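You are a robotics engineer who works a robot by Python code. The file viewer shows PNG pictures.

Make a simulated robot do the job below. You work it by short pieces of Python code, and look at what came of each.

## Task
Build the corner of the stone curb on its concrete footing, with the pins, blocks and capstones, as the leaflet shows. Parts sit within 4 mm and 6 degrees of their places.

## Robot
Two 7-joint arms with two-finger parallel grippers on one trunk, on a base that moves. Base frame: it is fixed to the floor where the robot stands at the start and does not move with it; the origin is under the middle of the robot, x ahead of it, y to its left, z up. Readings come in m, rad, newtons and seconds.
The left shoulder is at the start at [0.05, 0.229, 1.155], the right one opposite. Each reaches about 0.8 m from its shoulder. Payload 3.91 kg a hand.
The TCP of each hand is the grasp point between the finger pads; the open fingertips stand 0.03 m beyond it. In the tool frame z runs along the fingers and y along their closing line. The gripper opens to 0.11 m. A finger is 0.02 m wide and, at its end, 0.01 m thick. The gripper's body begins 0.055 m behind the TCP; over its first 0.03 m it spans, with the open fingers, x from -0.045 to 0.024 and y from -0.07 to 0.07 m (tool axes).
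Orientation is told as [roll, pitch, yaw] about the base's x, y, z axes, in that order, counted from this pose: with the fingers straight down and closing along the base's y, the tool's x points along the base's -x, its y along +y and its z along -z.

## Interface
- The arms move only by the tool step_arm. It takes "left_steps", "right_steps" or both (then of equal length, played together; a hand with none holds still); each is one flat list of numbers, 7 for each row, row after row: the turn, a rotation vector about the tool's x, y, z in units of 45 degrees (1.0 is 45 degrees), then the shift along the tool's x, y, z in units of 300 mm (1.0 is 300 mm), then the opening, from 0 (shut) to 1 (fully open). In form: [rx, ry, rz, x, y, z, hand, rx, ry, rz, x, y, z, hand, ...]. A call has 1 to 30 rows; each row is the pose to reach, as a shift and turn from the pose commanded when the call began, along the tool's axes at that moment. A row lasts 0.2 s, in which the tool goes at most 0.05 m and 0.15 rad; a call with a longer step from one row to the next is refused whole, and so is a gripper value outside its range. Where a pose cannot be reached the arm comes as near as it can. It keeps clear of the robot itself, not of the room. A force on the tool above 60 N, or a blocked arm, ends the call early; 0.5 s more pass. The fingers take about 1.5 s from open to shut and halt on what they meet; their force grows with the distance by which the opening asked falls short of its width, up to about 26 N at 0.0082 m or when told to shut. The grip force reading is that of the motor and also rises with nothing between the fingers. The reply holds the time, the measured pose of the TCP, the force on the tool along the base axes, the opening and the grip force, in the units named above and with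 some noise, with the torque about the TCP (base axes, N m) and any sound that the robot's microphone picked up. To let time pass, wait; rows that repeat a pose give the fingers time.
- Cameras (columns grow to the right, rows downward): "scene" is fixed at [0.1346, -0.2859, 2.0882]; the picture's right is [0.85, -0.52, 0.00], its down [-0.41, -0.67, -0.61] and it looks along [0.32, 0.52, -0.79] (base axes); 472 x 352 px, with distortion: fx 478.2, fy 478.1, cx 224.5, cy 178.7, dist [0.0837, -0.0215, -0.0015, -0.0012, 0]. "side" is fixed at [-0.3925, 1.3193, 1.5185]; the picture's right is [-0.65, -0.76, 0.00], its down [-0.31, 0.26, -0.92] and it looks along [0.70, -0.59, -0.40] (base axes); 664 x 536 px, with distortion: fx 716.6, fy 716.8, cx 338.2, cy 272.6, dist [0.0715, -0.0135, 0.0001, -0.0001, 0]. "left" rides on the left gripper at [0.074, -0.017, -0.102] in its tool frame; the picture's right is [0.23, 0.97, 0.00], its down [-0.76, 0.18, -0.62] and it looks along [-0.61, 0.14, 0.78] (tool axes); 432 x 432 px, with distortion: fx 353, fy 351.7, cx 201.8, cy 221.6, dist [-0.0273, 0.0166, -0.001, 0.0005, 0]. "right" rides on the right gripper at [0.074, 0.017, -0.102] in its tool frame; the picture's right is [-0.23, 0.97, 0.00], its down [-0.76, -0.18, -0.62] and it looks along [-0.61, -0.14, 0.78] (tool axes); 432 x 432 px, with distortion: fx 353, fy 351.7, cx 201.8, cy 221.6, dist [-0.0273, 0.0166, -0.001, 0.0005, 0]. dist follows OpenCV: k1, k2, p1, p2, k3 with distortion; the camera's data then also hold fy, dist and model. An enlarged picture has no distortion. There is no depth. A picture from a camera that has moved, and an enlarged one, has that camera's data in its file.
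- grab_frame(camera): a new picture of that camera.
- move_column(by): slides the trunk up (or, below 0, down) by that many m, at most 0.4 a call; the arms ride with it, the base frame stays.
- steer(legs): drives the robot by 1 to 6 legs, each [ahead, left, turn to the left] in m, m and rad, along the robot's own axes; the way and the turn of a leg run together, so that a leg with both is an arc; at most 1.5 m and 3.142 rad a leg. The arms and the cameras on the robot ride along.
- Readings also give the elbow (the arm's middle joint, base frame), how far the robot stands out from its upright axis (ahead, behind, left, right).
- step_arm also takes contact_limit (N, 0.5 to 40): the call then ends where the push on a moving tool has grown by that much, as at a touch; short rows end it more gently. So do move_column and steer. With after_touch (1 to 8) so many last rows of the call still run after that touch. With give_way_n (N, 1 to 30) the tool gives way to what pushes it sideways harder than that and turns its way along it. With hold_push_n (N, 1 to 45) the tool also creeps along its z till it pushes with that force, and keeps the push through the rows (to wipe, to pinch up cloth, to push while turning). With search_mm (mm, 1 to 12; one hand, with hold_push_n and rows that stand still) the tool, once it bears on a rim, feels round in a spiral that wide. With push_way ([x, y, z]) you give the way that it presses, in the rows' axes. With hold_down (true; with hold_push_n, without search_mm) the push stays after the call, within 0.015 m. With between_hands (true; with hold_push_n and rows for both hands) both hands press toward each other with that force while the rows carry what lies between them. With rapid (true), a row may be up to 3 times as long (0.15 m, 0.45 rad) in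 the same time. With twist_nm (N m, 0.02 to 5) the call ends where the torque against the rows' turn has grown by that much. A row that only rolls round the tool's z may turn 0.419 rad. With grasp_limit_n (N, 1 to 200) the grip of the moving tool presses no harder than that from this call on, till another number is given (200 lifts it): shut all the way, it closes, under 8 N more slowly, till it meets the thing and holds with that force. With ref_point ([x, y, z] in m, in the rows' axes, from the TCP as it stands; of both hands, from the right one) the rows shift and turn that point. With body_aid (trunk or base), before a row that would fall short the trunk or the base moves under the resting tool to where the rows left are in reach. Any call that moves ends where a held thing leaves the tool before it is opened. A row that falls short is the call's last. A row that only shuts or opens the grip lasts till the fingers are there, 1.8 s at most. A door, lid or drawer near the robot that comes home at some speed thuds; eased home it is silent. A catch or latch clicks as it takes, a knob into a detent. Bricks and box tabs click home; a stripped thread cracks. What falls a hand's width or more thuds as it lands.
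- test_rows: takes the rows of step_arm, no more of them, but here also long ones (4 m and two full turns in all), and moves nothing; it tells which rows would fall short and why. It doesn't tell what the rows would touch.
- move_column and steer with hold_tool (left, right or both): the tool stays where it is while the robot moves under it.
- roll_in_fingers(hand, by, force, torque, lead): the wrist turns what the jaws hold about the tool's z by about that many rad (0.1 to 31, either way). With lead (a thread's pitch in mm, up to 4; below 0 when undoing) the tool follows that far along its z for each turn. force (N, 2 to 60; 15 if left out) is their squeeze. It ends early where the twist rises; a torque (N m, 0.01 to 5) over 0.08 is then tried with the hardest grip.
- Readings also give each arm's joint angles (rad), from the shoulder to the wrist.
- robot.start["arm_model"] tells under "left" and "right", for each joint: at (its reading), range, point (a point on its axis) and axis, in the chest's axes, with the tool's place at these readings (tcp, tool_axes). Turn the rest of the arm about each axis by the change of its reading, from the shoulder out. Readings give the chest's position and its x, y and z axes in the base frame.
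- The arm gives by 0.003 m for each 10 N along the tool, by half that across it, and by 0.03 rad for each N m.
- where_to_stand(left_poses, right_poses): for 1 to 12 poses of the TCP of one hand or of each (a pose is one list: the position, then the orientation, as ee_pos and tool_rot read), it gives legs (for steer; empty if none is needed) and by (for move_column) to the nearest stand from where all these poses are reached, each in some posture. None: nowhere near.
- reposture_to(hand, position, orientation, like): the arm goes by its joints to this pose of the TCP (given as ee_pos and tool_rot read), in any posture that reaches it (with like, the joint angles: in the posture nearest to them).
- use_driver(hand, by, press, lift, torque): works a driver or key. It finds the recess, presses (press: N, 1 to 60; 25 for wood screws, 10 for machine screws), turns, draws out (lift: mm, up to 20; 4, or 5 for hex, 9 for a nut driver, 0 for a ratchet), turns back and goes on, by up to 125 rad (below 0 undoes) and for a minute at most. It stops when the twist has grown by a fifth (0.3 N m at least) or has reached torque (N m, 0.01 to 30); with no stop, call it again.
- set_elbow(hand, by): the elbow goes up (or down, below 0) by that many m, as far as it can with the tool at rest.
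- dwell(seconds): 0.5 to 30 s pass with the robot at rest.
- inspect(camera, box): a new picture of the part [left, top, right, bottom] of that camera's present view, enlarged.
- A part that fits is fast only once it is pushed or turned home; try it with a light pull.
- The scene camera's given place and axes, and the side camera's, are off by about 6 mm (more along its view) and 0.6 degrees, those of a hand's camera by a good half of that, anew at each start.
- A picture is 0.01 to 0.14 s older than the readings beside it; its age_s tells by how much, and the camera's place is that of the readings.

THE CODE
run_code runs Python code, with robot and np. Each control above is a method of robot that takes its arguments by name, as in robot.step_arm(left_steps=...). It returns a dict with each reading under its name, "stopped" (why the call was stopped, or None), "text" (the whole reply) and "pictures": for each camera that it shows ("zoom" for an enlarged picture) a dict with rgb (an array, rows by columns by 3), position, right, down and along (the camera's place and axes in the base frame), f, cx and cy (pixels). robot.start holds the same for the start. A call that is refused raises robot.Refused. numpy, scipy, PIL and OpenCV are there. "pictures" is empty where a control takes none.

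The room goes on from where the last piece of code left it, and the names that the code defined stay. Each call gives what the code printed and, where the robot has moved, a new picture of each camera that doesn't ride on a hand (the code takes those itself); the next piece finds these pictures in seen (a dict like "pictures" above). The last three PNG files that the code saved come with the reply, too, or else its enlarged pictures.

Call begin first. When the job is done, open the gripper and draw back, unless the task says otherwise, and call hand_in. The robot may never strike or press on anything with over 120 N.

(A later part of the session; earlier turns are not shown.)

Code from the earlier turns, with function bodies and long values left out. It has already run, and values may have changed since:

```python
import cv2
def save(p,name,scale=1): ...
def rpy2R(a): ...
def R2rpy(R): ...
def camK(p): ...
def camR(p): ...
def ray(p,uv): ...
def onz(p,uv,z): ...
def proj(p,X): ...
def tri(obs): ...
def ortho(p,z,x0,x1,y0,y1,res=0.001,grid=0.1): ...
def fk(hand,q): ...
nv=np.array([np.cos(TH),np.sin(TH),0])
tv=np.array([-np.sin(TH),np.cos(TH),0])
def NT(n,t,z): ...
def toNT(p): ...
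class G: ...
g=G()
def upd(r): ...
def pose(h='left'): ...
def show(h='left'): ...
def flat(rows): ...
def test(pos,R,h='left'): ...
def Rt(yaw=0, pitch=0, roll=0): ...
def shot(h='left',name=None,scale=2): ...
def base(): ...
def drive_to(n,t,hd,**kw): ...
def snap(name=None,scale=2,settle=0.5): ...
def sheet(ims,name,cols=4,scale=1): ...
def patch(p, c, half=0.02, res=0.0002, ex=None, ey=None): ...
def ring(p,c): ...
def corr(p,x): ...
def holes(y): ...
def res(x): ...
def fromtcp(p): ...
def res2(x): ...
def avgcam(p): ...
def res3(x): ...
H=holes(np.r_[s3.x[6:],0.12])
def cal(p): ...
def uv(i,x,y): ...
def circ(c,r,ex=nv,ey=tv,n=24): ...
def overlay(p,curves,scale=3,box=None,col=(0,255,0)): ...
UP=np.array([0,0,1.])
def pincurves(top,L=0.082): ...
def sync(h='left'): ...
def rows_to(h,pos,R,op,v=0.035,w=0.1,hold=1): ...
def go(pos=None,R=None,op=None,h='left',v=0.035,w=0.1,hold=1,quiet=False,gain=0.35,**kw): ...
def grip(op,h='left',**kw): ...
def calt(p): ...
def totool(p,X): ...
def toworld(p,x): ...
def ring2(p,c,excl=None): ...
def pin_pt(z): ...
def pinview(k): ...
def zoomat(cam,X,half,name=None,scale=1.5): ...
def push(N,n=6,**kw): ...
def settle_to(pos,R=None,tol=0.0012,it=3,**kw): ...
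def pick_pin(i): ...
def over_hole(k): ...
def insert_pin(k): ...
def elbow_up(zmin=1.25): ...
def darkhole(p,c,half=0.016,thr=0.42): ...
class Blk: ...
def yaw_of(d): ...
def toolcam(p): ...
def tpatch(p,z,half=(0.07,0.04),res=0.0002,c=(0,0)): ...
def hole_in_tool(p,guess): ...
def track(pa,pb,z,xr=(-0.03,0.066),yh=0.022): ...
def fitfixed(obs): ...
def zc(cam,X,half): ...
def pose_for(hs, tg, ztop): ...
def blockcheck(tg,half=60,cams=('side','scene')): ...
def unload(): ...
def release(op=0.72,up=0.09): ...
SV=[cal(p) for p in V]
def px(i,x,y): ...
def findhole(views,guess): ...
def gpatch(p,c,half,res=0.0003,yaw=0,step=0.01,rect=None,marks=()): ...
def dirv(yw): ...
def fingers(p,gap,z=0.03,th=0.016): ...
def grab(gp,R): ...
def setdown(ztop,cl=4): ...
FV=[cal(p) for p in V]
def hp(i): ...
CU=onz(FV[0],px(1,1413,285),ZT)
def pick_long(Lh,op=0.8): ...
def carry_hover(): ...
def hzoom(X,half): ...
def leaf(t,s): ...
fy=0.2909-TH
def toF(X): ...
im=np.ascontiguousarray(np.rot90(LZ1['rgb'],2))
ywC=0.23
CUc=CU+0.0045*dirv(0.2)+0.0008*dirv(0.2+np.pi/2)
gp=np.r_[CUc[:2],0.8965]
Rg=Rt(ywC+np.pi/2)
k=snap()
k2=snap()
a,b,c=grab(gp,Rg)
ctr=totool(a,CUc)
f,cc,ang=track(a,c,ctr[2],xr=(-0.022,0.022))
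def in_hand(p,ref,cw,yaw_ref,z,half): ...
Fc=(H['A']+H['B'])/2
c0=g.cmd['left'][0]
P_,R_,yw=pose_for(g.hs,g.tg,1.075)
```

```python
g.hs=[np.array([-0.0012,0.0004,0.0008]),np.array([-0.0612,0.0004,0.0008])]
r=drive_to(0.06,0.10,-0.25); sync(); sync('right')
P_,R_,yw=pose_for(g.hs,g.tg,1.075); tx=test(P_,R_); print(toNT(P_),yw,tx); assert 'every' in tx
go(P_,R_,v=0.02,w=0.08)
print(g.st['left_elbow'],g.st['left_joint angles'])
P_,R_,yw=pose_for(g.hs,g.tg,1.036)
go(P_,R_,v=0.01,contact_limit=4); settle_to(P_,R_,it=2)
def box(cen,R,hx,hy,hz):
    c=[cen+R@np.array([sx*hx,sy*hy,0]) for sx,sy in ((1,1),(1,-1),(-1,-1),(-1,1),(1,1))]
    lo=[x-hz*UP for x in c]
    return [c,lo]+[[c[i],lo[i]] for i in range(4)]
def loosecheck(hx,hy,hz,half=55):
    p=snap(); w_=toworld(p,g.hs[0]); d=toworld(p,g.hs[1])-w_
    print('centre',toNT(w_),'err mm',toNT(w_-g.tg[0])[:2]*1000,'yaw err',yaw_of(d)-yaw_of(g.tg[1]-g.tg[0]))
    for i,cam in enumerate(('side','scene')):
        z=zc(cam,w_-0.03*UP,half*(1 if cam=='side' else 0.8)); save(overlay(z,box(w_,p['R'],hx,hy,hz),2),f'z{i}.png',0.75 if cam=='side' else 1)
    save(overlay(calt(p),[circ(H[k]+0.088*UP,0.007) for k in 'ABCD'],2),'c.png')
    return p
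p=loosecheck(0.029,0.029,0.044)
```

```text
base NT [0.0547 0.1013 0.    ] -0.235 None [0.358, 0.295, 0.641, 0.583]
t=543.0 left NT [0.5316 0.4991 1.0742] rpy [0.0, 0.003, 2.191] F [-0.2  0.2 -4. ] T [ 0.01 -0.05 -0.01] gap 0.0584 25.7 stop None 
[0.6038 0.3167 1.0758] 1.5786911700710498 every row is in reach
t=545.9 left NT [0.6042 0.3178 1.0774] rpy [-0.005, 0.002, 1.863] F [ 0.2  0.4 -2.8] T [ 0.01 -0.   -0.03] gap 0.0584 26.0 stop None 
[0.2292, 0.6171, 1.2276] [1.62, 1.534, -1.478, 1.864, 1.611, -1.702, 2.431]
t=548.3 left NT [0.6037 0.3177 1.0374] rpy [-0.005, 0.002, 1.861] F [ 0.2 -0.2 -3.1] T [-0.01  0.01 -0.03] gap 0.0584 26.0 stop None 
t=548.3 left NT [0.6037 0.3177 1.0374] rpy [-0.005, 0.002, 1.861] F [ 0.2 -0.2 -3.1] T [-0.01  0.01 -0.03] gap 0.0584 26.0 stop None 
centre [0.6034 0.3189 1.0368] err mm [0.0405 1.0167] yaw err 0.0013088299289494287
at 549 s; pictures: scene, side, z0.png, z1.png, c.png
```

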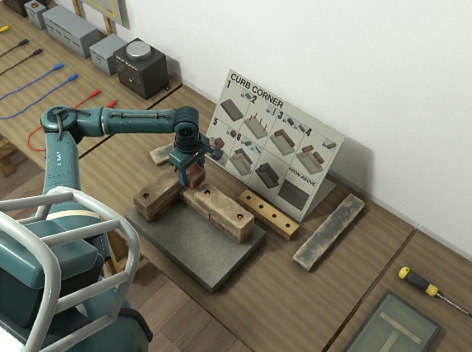

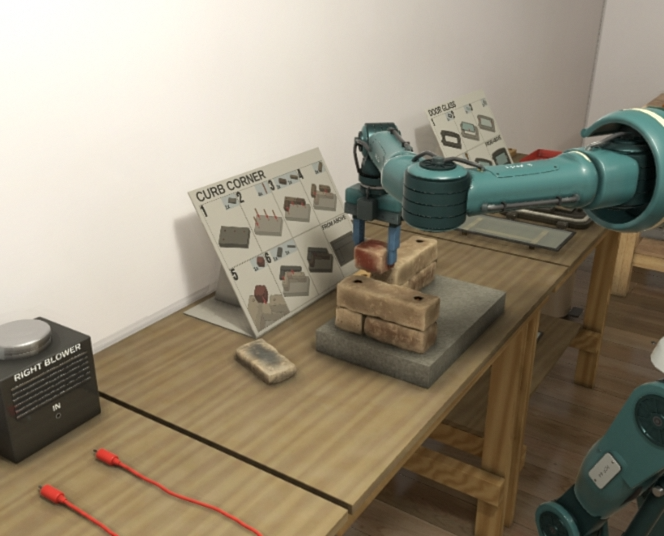

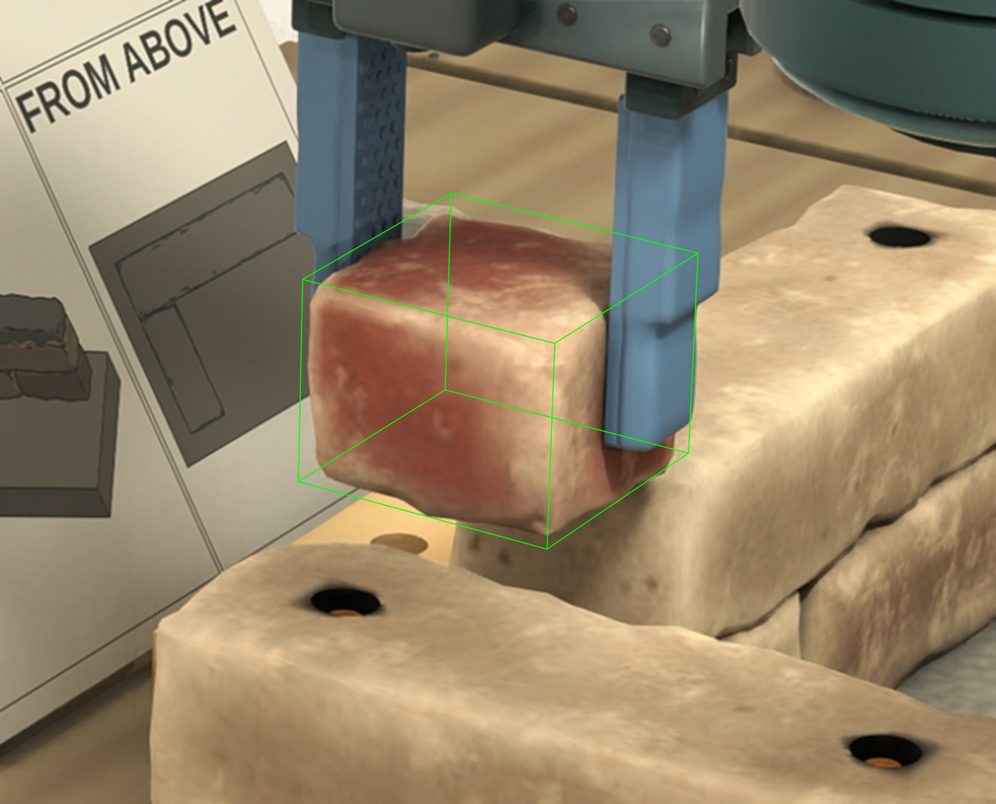

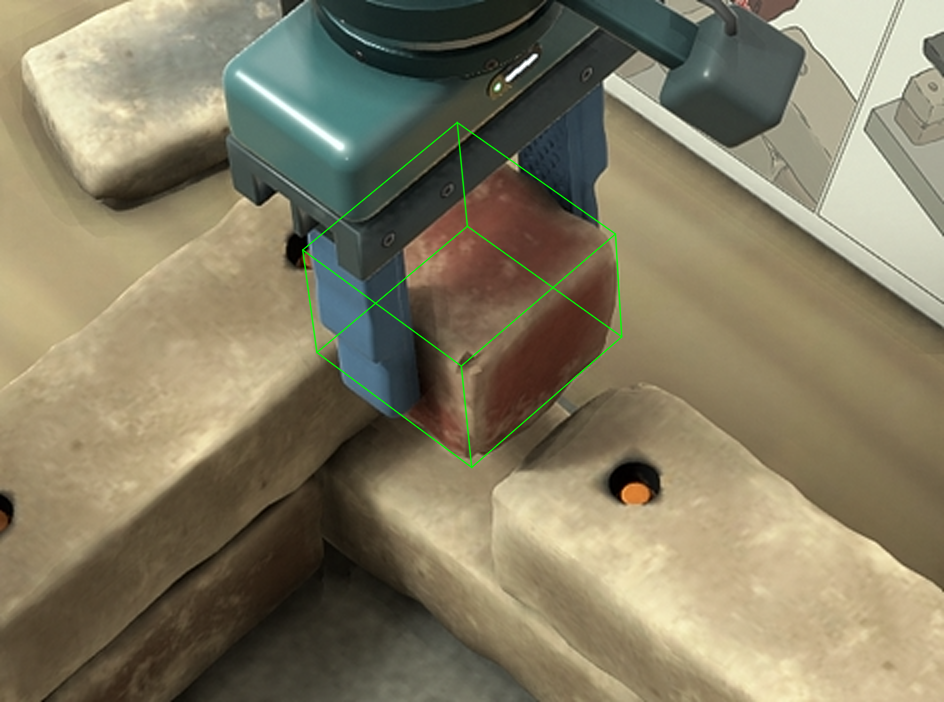

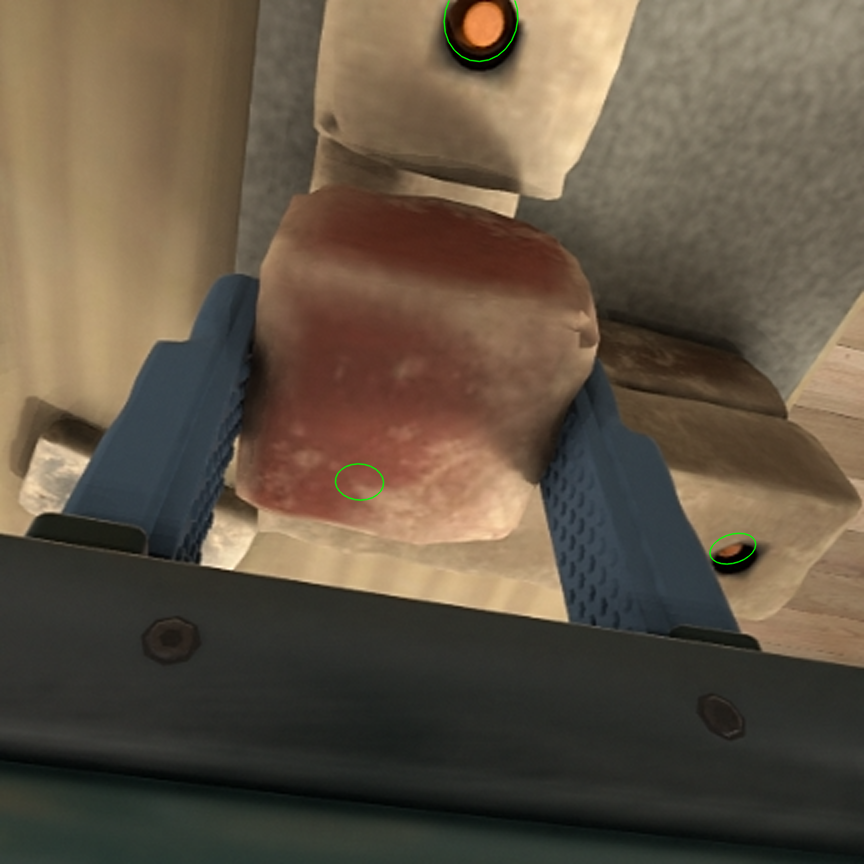

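```python
go(g.cmd['left'][0]-0.018*UP,v=0.002,contact_limit=3,gain=0); assert not g.st['stopped']
go(g.cmd['left'][0]-0.026*UP,v=0.003,contact_limit=3,gain=0); assert not g.st['stopped']
p=loosecheck(0.029,0.029,0.044,45)
```

```text
resync [ 0.0013 -0.0009  0.0127] [-0.0009 -0.0016  0.0016]
t=550.5 left NT [0.605  0.3161 1.0317] rpy [-0.003, 0.002, 1.863] F [-0.4 -0.2 -2.5] T [-0.02  0.04 -0.04] gap 0.0584 26.5 stop stopped in row 6 (left hand): the force on the tool changed by as much as was asked; the commanded pose now lies on the row's line, as far along as the tool got 
Traceback (most recent call last):
  File "code63", line 2, in <module>
    go(g.cmd['left'][0]-0.018*UP,v=0.002,contact_limit=3,gain=0); assert not g.st['stopped']
                                                                         ^^^^^^^^^^^^^^^^^^^
AssertionError
at 551 s; pictures: scene, side
```

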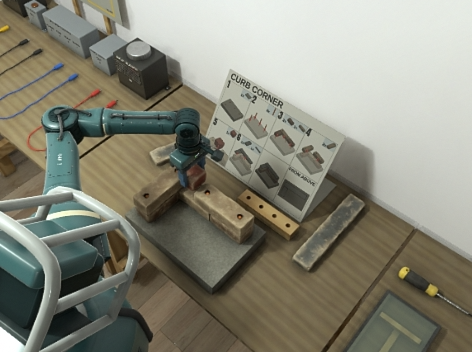

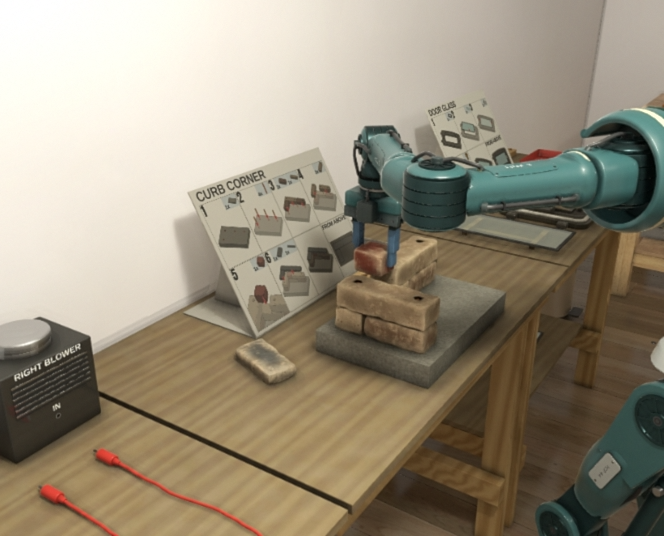

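```python
def meanFT(n=3):
    Fs=[];Ts=[]
    for i in range(n):
        upd(robot.dwell(seconds=0.5)); Fs.append(g.st['left_mean force']); Ts.append(g.st['left_ft_torque'])
    return toNT(np.mean(Fs,0)),toNT(np.mean(Ts,0))
print(meanFT())
go(g.cmd['left'][0]-0.0015*UP,gain=0)
print(meanFT())
p=loosecheck(0.029,0.029,0.044,40)
hB=hole_in_tool(p,totool(p,H['B']+0.089*UP)); print(hB,totool(p,H['B']+0.089*UP))
```

```text
(array([-0.3189, -0.0461, -2.5267]), array([-0.0359,  0.0556, -0.0033]))
t=552.5 left NT [0.6051 0.3162 1.0317] rpy [-0.003, 0.004, 1.863] F [-0.9 -0.  -1.1] T [-0.06  0.09 -0.01] gap 0.0584 25.7 stop None 
(array([ 0.2382,  0.4133, -0.3267]), array([-0.0802,  0.0823,  0.0033]))
centre [0.6047 0.3174 1.0308] err mm [ 1.2681 -0.4879] yaw err 0.001308829928950761
(array([ 0.0627, -0.0011,  0.046 ]), np.float64(0.013135869750701886)) [0.0581 0.0019 0.046 ]
at 555 s; pictures: scene, side, z0.png, z1.png, c.png
```

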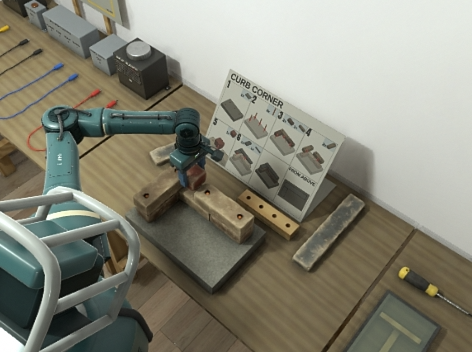

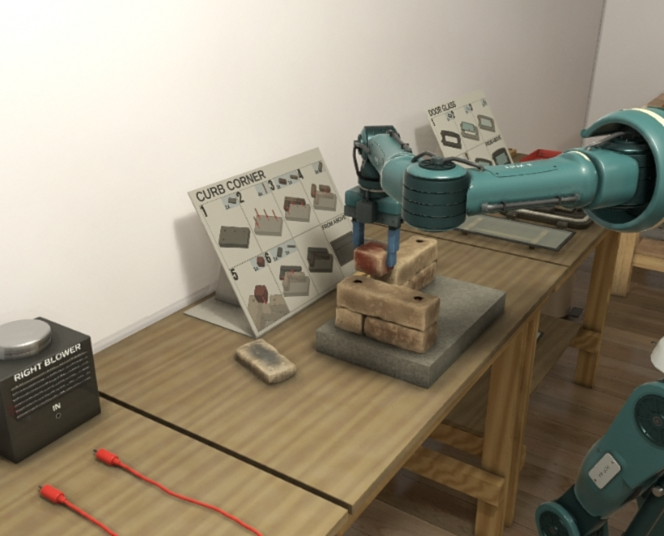

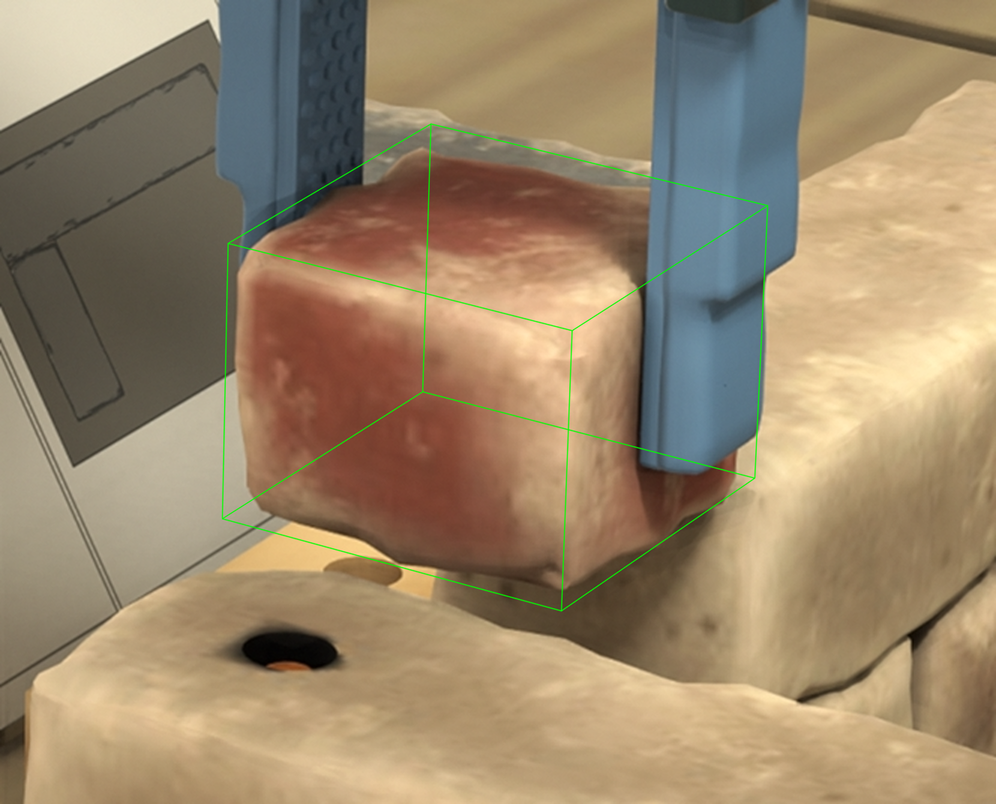

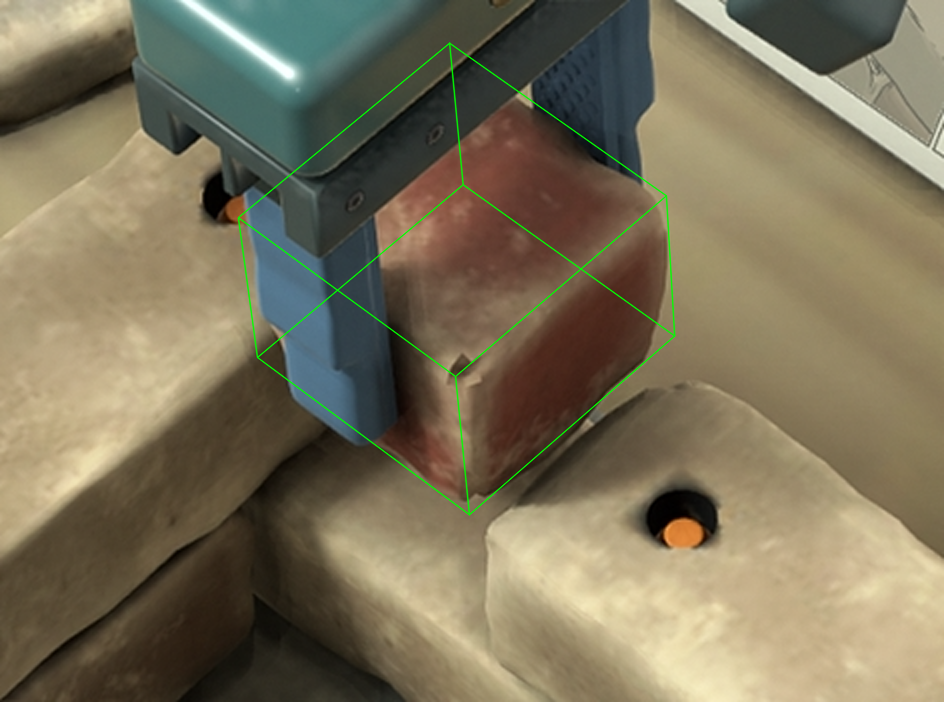

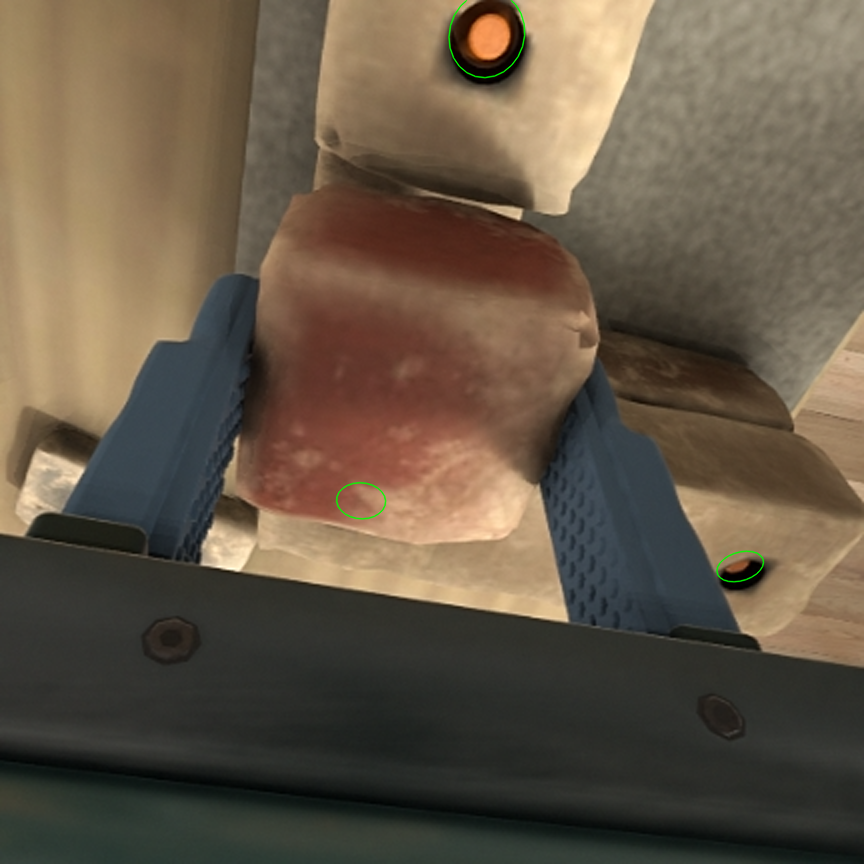

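```python
go(g.cmd['left'][0]+0.004*UP,gain=0)
go(g.cmd['left'][0]+0.0014*tv-0.001*nv,gain=0)
go(g.cmd['left'][0]-0.014*UP,v=0.001,contact_limit=3,gain=0)
if g.st['stopped']:
    go(g.cmd['left'][0]-0.001*UP,gain=0)
print(meanFT())
p=loosecheck(0.029,0.029,0.044,40)
```

```text
t=555.1 left NT [0.6051 0.3158 1.0341] rpy [-0.003, 0.0, 1.861] F [-0.3  0.2 -3.5] T [-0.01  0.01  0.01] gap 0.0584 25.8 stop None 
t=555.6 left NT [0.6034 0.3177 1.0342] rpy [-0.005, 0.002, 1.863] F [ 0.   0.7 -3.3] T [-0.02  0.04  0.  ] gap 0.0584 25.8 stop None 
t=559.5 left NT [0.6041 0.3164 1.0196] rpy [-0.005, 0.002, 1.863] F [ 0.7 -0.2 -2.6] T [-0.02  0.02  0.  ] gap 0.0584 25.8 stop None 
(array([ 0.0631,  0.0858, -3.3733]), array([-0.0023,  0.0041,  0.0033]))
centre [0.6036 0.3175 1.0188] err mm [ 0.16   -0.3704] yaw err -0.0006911700710492408
at 562 s; pictures: scene, side, z0.png, z1.png, c.png
```

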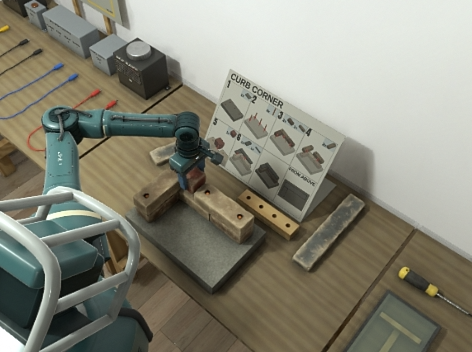

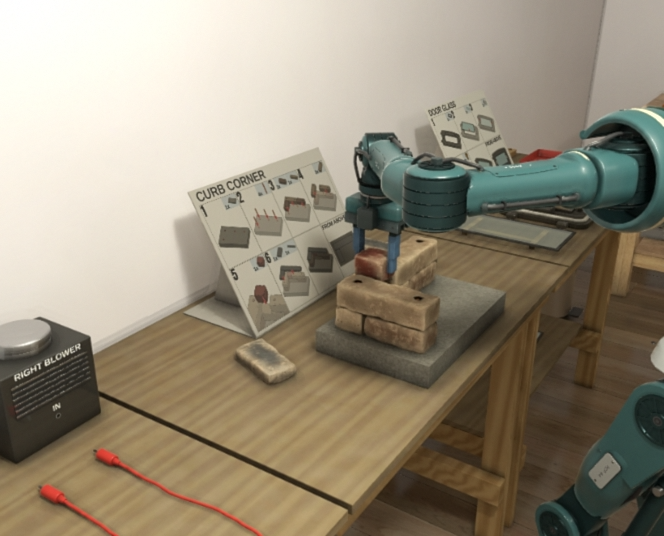

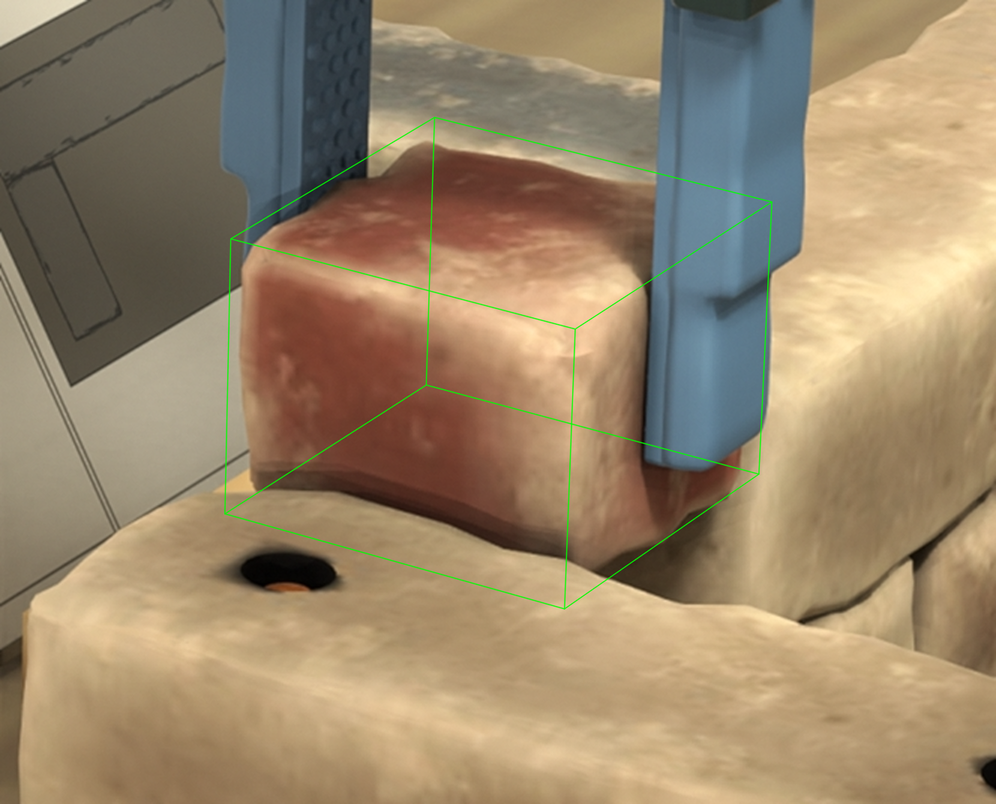

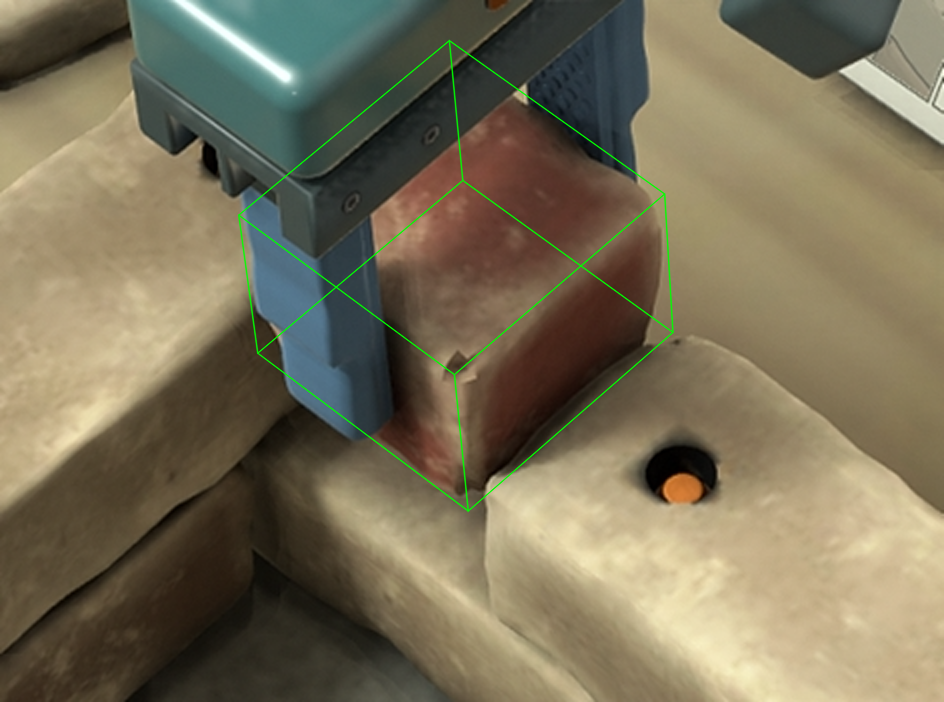

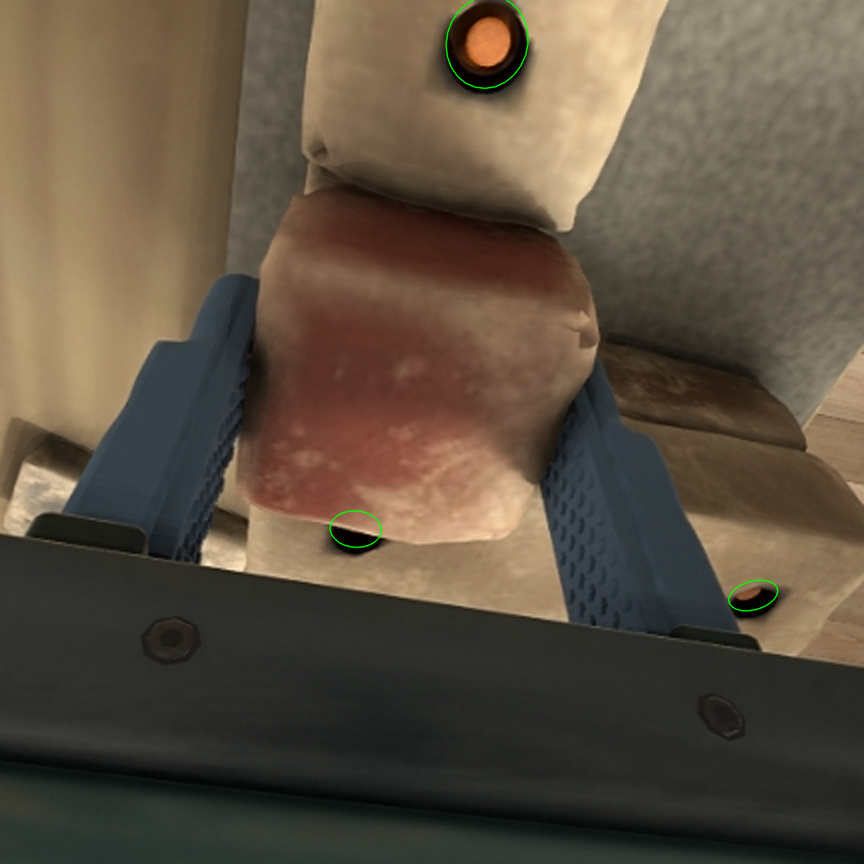

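```python
go(g.cmd['left'][0]+0.0003*tv-0.026*UP,v=0.003,contact_limit=4,gain=0); assert not g.st['stopped']
p0,R=pose(); e=p0+R@g.hs[0]-Fc; print(toNT(e))
go(g.cmd['left'][0]-0.7*(e@nv)*nv-0.014*UP,v=0.001,contact_limit=4,gain=0)
p0,R=pose(); print(toNT(p0+R@g.hs[0]),toNT(Fc))
assert (p0+R@g.hs[0])[2]<0.9885
unload(); release(0.70,0.09); grip(1.0)
V=[snap()]
go(NT(0.57,0.31,1.09),Rt(0),w=0.13); V.append(snap())
go(NT(0.60,0.36,1.09),Rt(-1.56),w=0.13); V.append(snap())
sheet([gpatch(cal(p),Fc+0.089*UP,(0.06,0.10),0.0002,yaw=fy,rect=[(-0.029,0.029,-0.029,0.029)],marks=[H['A'],H['B']]) for p in V],'v.png',1)
```

```text
t=564.1 left NT [0.6037 0.3173 0.9936] rpy [-0.005, 0.002, 1.863] F [-0.8  0.2 -4.2] T [ 0.    0.   -0.02] gap 0.0584 26.3 stop None 
[-0.0001  0.0006  0.096 ]
  resync [-0.001   0.0002  0.0059] [ 0.0025 -0.0013  0.    ]
t=567.4 left NT [0.6031 0.318  0.9861] rpy [-0.005, 0.0, 1.863] F [-0.2 -0.  -2.3] T [0.04 0.04 0.05] gap 0.0584 25.6 stop stopped in row 14 (left hand): the force on the tool changed by as much as was asked; the commanded pose now lies on the row's line, as far along as the tool got 
[0.6027 0.3192 0.9853] [0.6034 0.3179 0.8968]
fz -2.25 0.9863
fz -0.31 0.9862
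t=569.8 left NT [0.6037 0.3169 0.9852] rpy [0.0, 0.0, 1.863] F [-0.3 -0.5  0.5] T [-0.04 -0.01  0.03] gap 0.0772 0.0 stop None 
t=573.9 left NT [0.603  0.3185 1.0749] rpy [-0.002, 0.0, 1.863] F [-0.1  0.6  0.1] T [ 0.    0.04 -0.01] gap 0.0772 0.0 stop None 
t=574.9 left NT [0.6029 0.3185 1.0749] rpy [-0.002, 0.0, 1.863] F [0.7 0.3 0. ] T [-0.   -0.05  0.01] gap 0.1098 0.1 stop None 
t=578.9 left NT [0.569  0.3095 1.0905] rpy [0.002, -0.004, 0.284] F [ 0.2 -0.7 -0.1] T [ 0.03 -0.01  0.02] gap 0.1098 0.0 stop None 
t=582.9 left NT [0.6013 0.3612 1.0905] rpy [-0.001, 0.0, -1.278] F [ 0.8  0.2 -0.6] T [ 0.01 -0.01  0.03] gap 0.1098 0.1 stop None
at 583 s; pictures: scene, side, v.png
```

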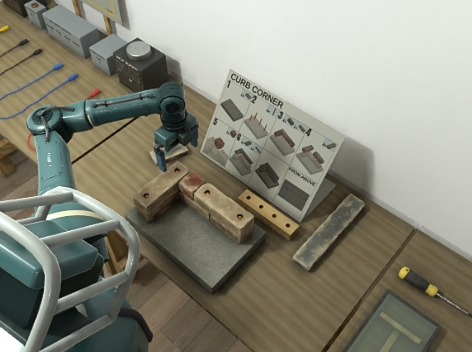

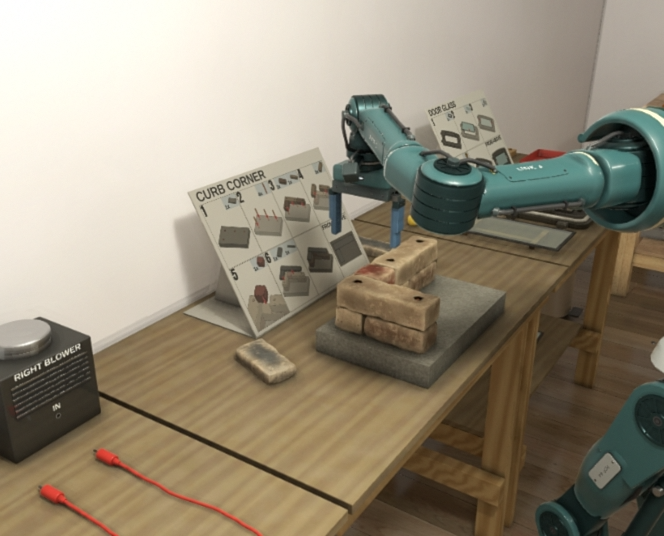

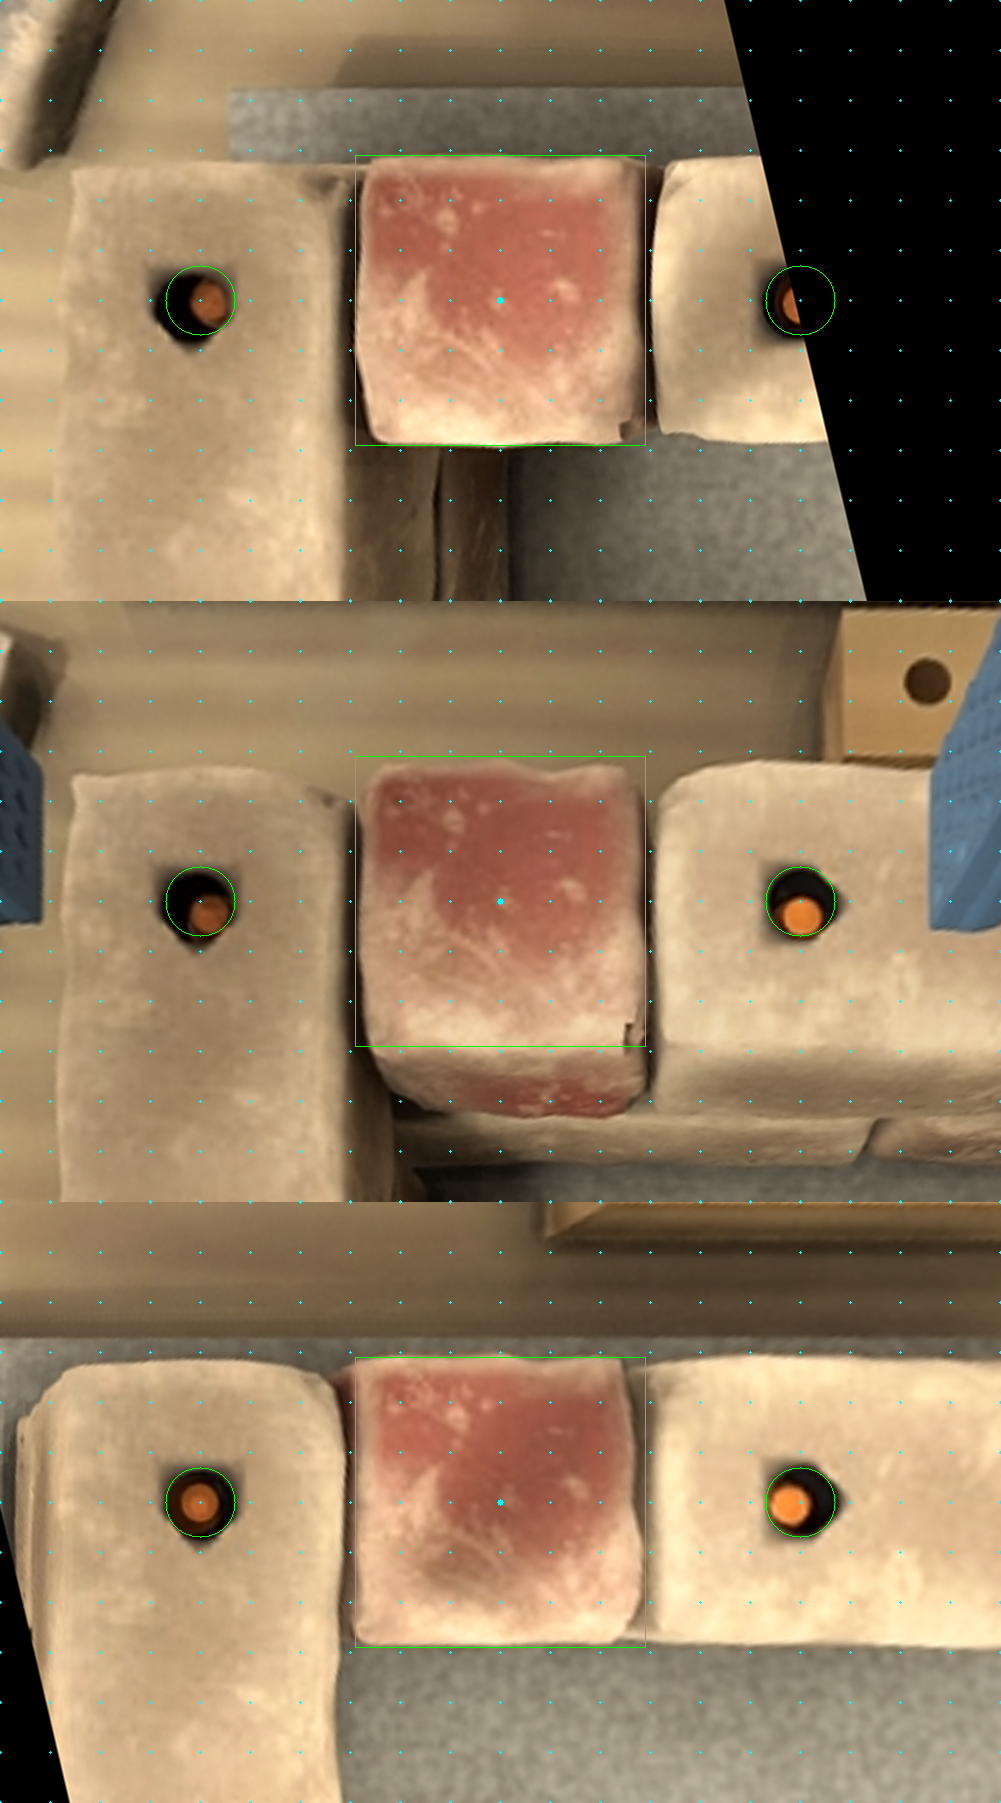

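```python
CS0=onz(SV[3],px(3,1090,1050),0.877); print(toNT(CS0))
V=[]
for dn,dt,z,yw in [(-0.03,0.0,1.04,-0.3),(0.0,0.02,1.04,-1.75),(-0.02,0.0,1.06,1.2)]:
    P_=CS0+dn*nv+dt*tv; P_[2]=z
    if yw==-0.3: go(np.r_[P_[:2],1.09],Rt(yw),w=0.13)
    if yw==1.2: go(P_,Rt(-0.2),w=0.13,quiet=True)
    tx=test(P_,Rt(yw))
    if 'every row' not in tx: print(yw,tx); continue
    go(P_,Rt(yw),w=0.13); V.append(snap())
CV=[cal(p) for p in V]
def best_z(views,cen,half,yaw,zs):
    out=[]
    for z in zs:
        P=[hp(gpatch(p,np.r_[cen[:2],z],half,0.00025,yaw=yaw,step=0)) for p in views]
        out.append(np.mean([np.corrcoef(P[i].ravel(),P[j].ravel())[0,1] for i in range(len(P)) for j in range(i)]))
    return zs[int(np.argmax(out))],np.round(out,2)
print(best_z(CV+[SV[3]],CS0,(0.04,0.018),-0.3,np.arange(0.868,0.888,0.001)))
sheet([gpatch(p,CS0,(0.08,0.05),0.00025,yaw=-0.3,rect=[(-0.059,0.059,-0.029,0.029)]) for p in CV+[SV[3]]],'v.png',4)
```

```text
[0.6861 0.5333 0.877 ]
t=586.5 left NT [0.6566 0.5317 1.0903] rpy [0.002, 0.001, -0.019] F [ 0.9  0.5 -0.8] T [ 0.   -0.02  0.  ] gap 0.1098 0.1 stop None 
t=587.3 left NT [0.6566 0.5338 1.0407] rpy [0.0, 0.002, -0.02] F [-0.1 -0.5  0.2] T [-0.02  0.03  0.02] gap 0.1098 0.0 stop None 
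t=590.9 left NT [0.6862 0.5543 1.0391] rpy [-0.001, -0.005, -1.467] F [ 0.5 -0.9 -0.2] T [-0.01 -0.02  0.01] gap 0.1098 0.0 stop None 
t=597.5 left NT [0.6671 0.5339 1.0599] rpy [0.0, 0.001, 1.483] F [-0.2 -0.1 -0.1] T [ 0.06  0.01 -0.02] gap 0.1098 0.0 stop None 
(np.float64(0.875), array([0.25, 0.3 , 0.38, 0.49, 0.61, 0.74, 0.87, 0.93, 0.92, 0.83, 0.7 , 0.57, 0.46, 0.38, 0.32, 0.29, 0.26, 0.25, 0.24, 0.23, 0.22]))
at 598 s; pictures: scene, side, v.png
```

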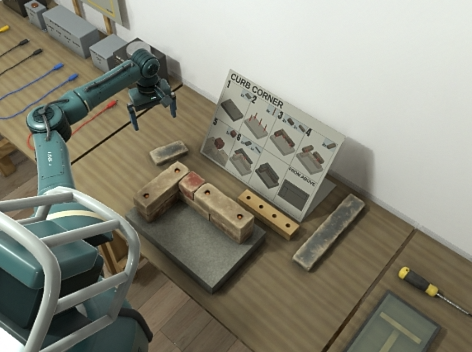

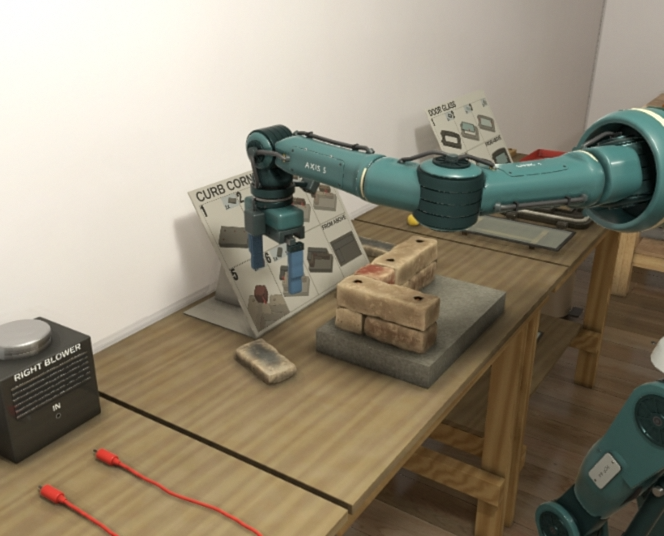

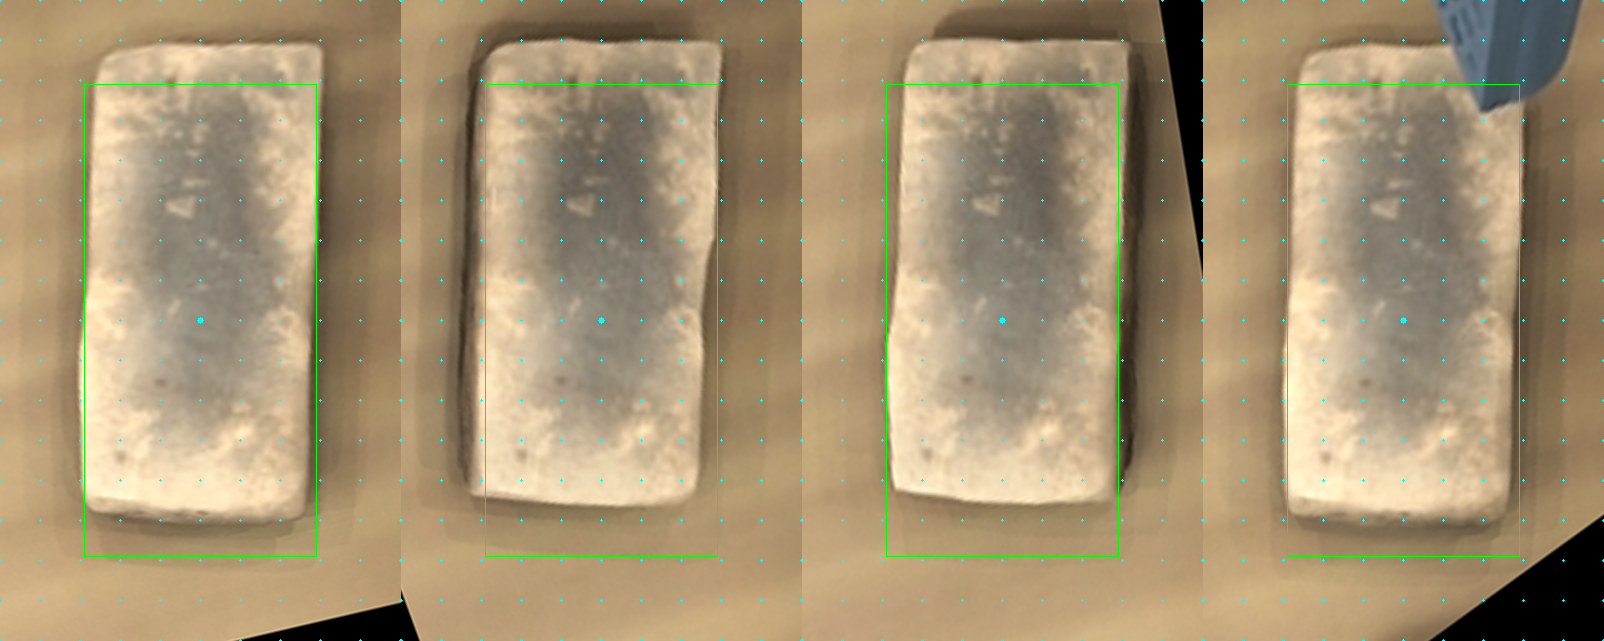

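```python
ywK=-0.335; CS=np.r_[(CS0+0.0118*dirv(-0.3))[:2],0.8755]-0.0003*dirv(ywK+np.pi/2)
gp=np.r_[CS[:2],0.887]
go(gp+0.13*UP,Rt(ywK),op=0.76,w=0.13); k=snap()
go(gp+0.04*UP,Rt(ywK),v=0.02); k2=snap()
sheet([gpatch(p,CS,(0.075,0.045),0.0002,yaw=ywK,rect=[(-0.059,0.059,-0.029,0.029)]) for p in CV+[cal(k)]],'c.png',4)
print(g.st['left_elbow'],g.st['left_joint angles'])
```

```text
t=601.1 left NT [0.6976 0.5298 1.0178] rpy [-0.005, -0.001, -0.05] F [ 0.6 -1.1  0.6] T [0.02 0.   0.02] gap 0.0843 0.1 stop None 
t=603.6 left NT [0.6967 0.5298 0.9261] rpy [0.002, -0.002, -0.052] F [-0.2 -0.   0.2] T [ 0.02  0.   -0.01] gap 0.0843 0.1 stop None 
[0.2486, 0.6081, 1.1919] [0.881, 1.447, -1.155, 0.979, 1.656, -1.3, -0.311]
at 604 s; pictures: scene, side, c.png
```

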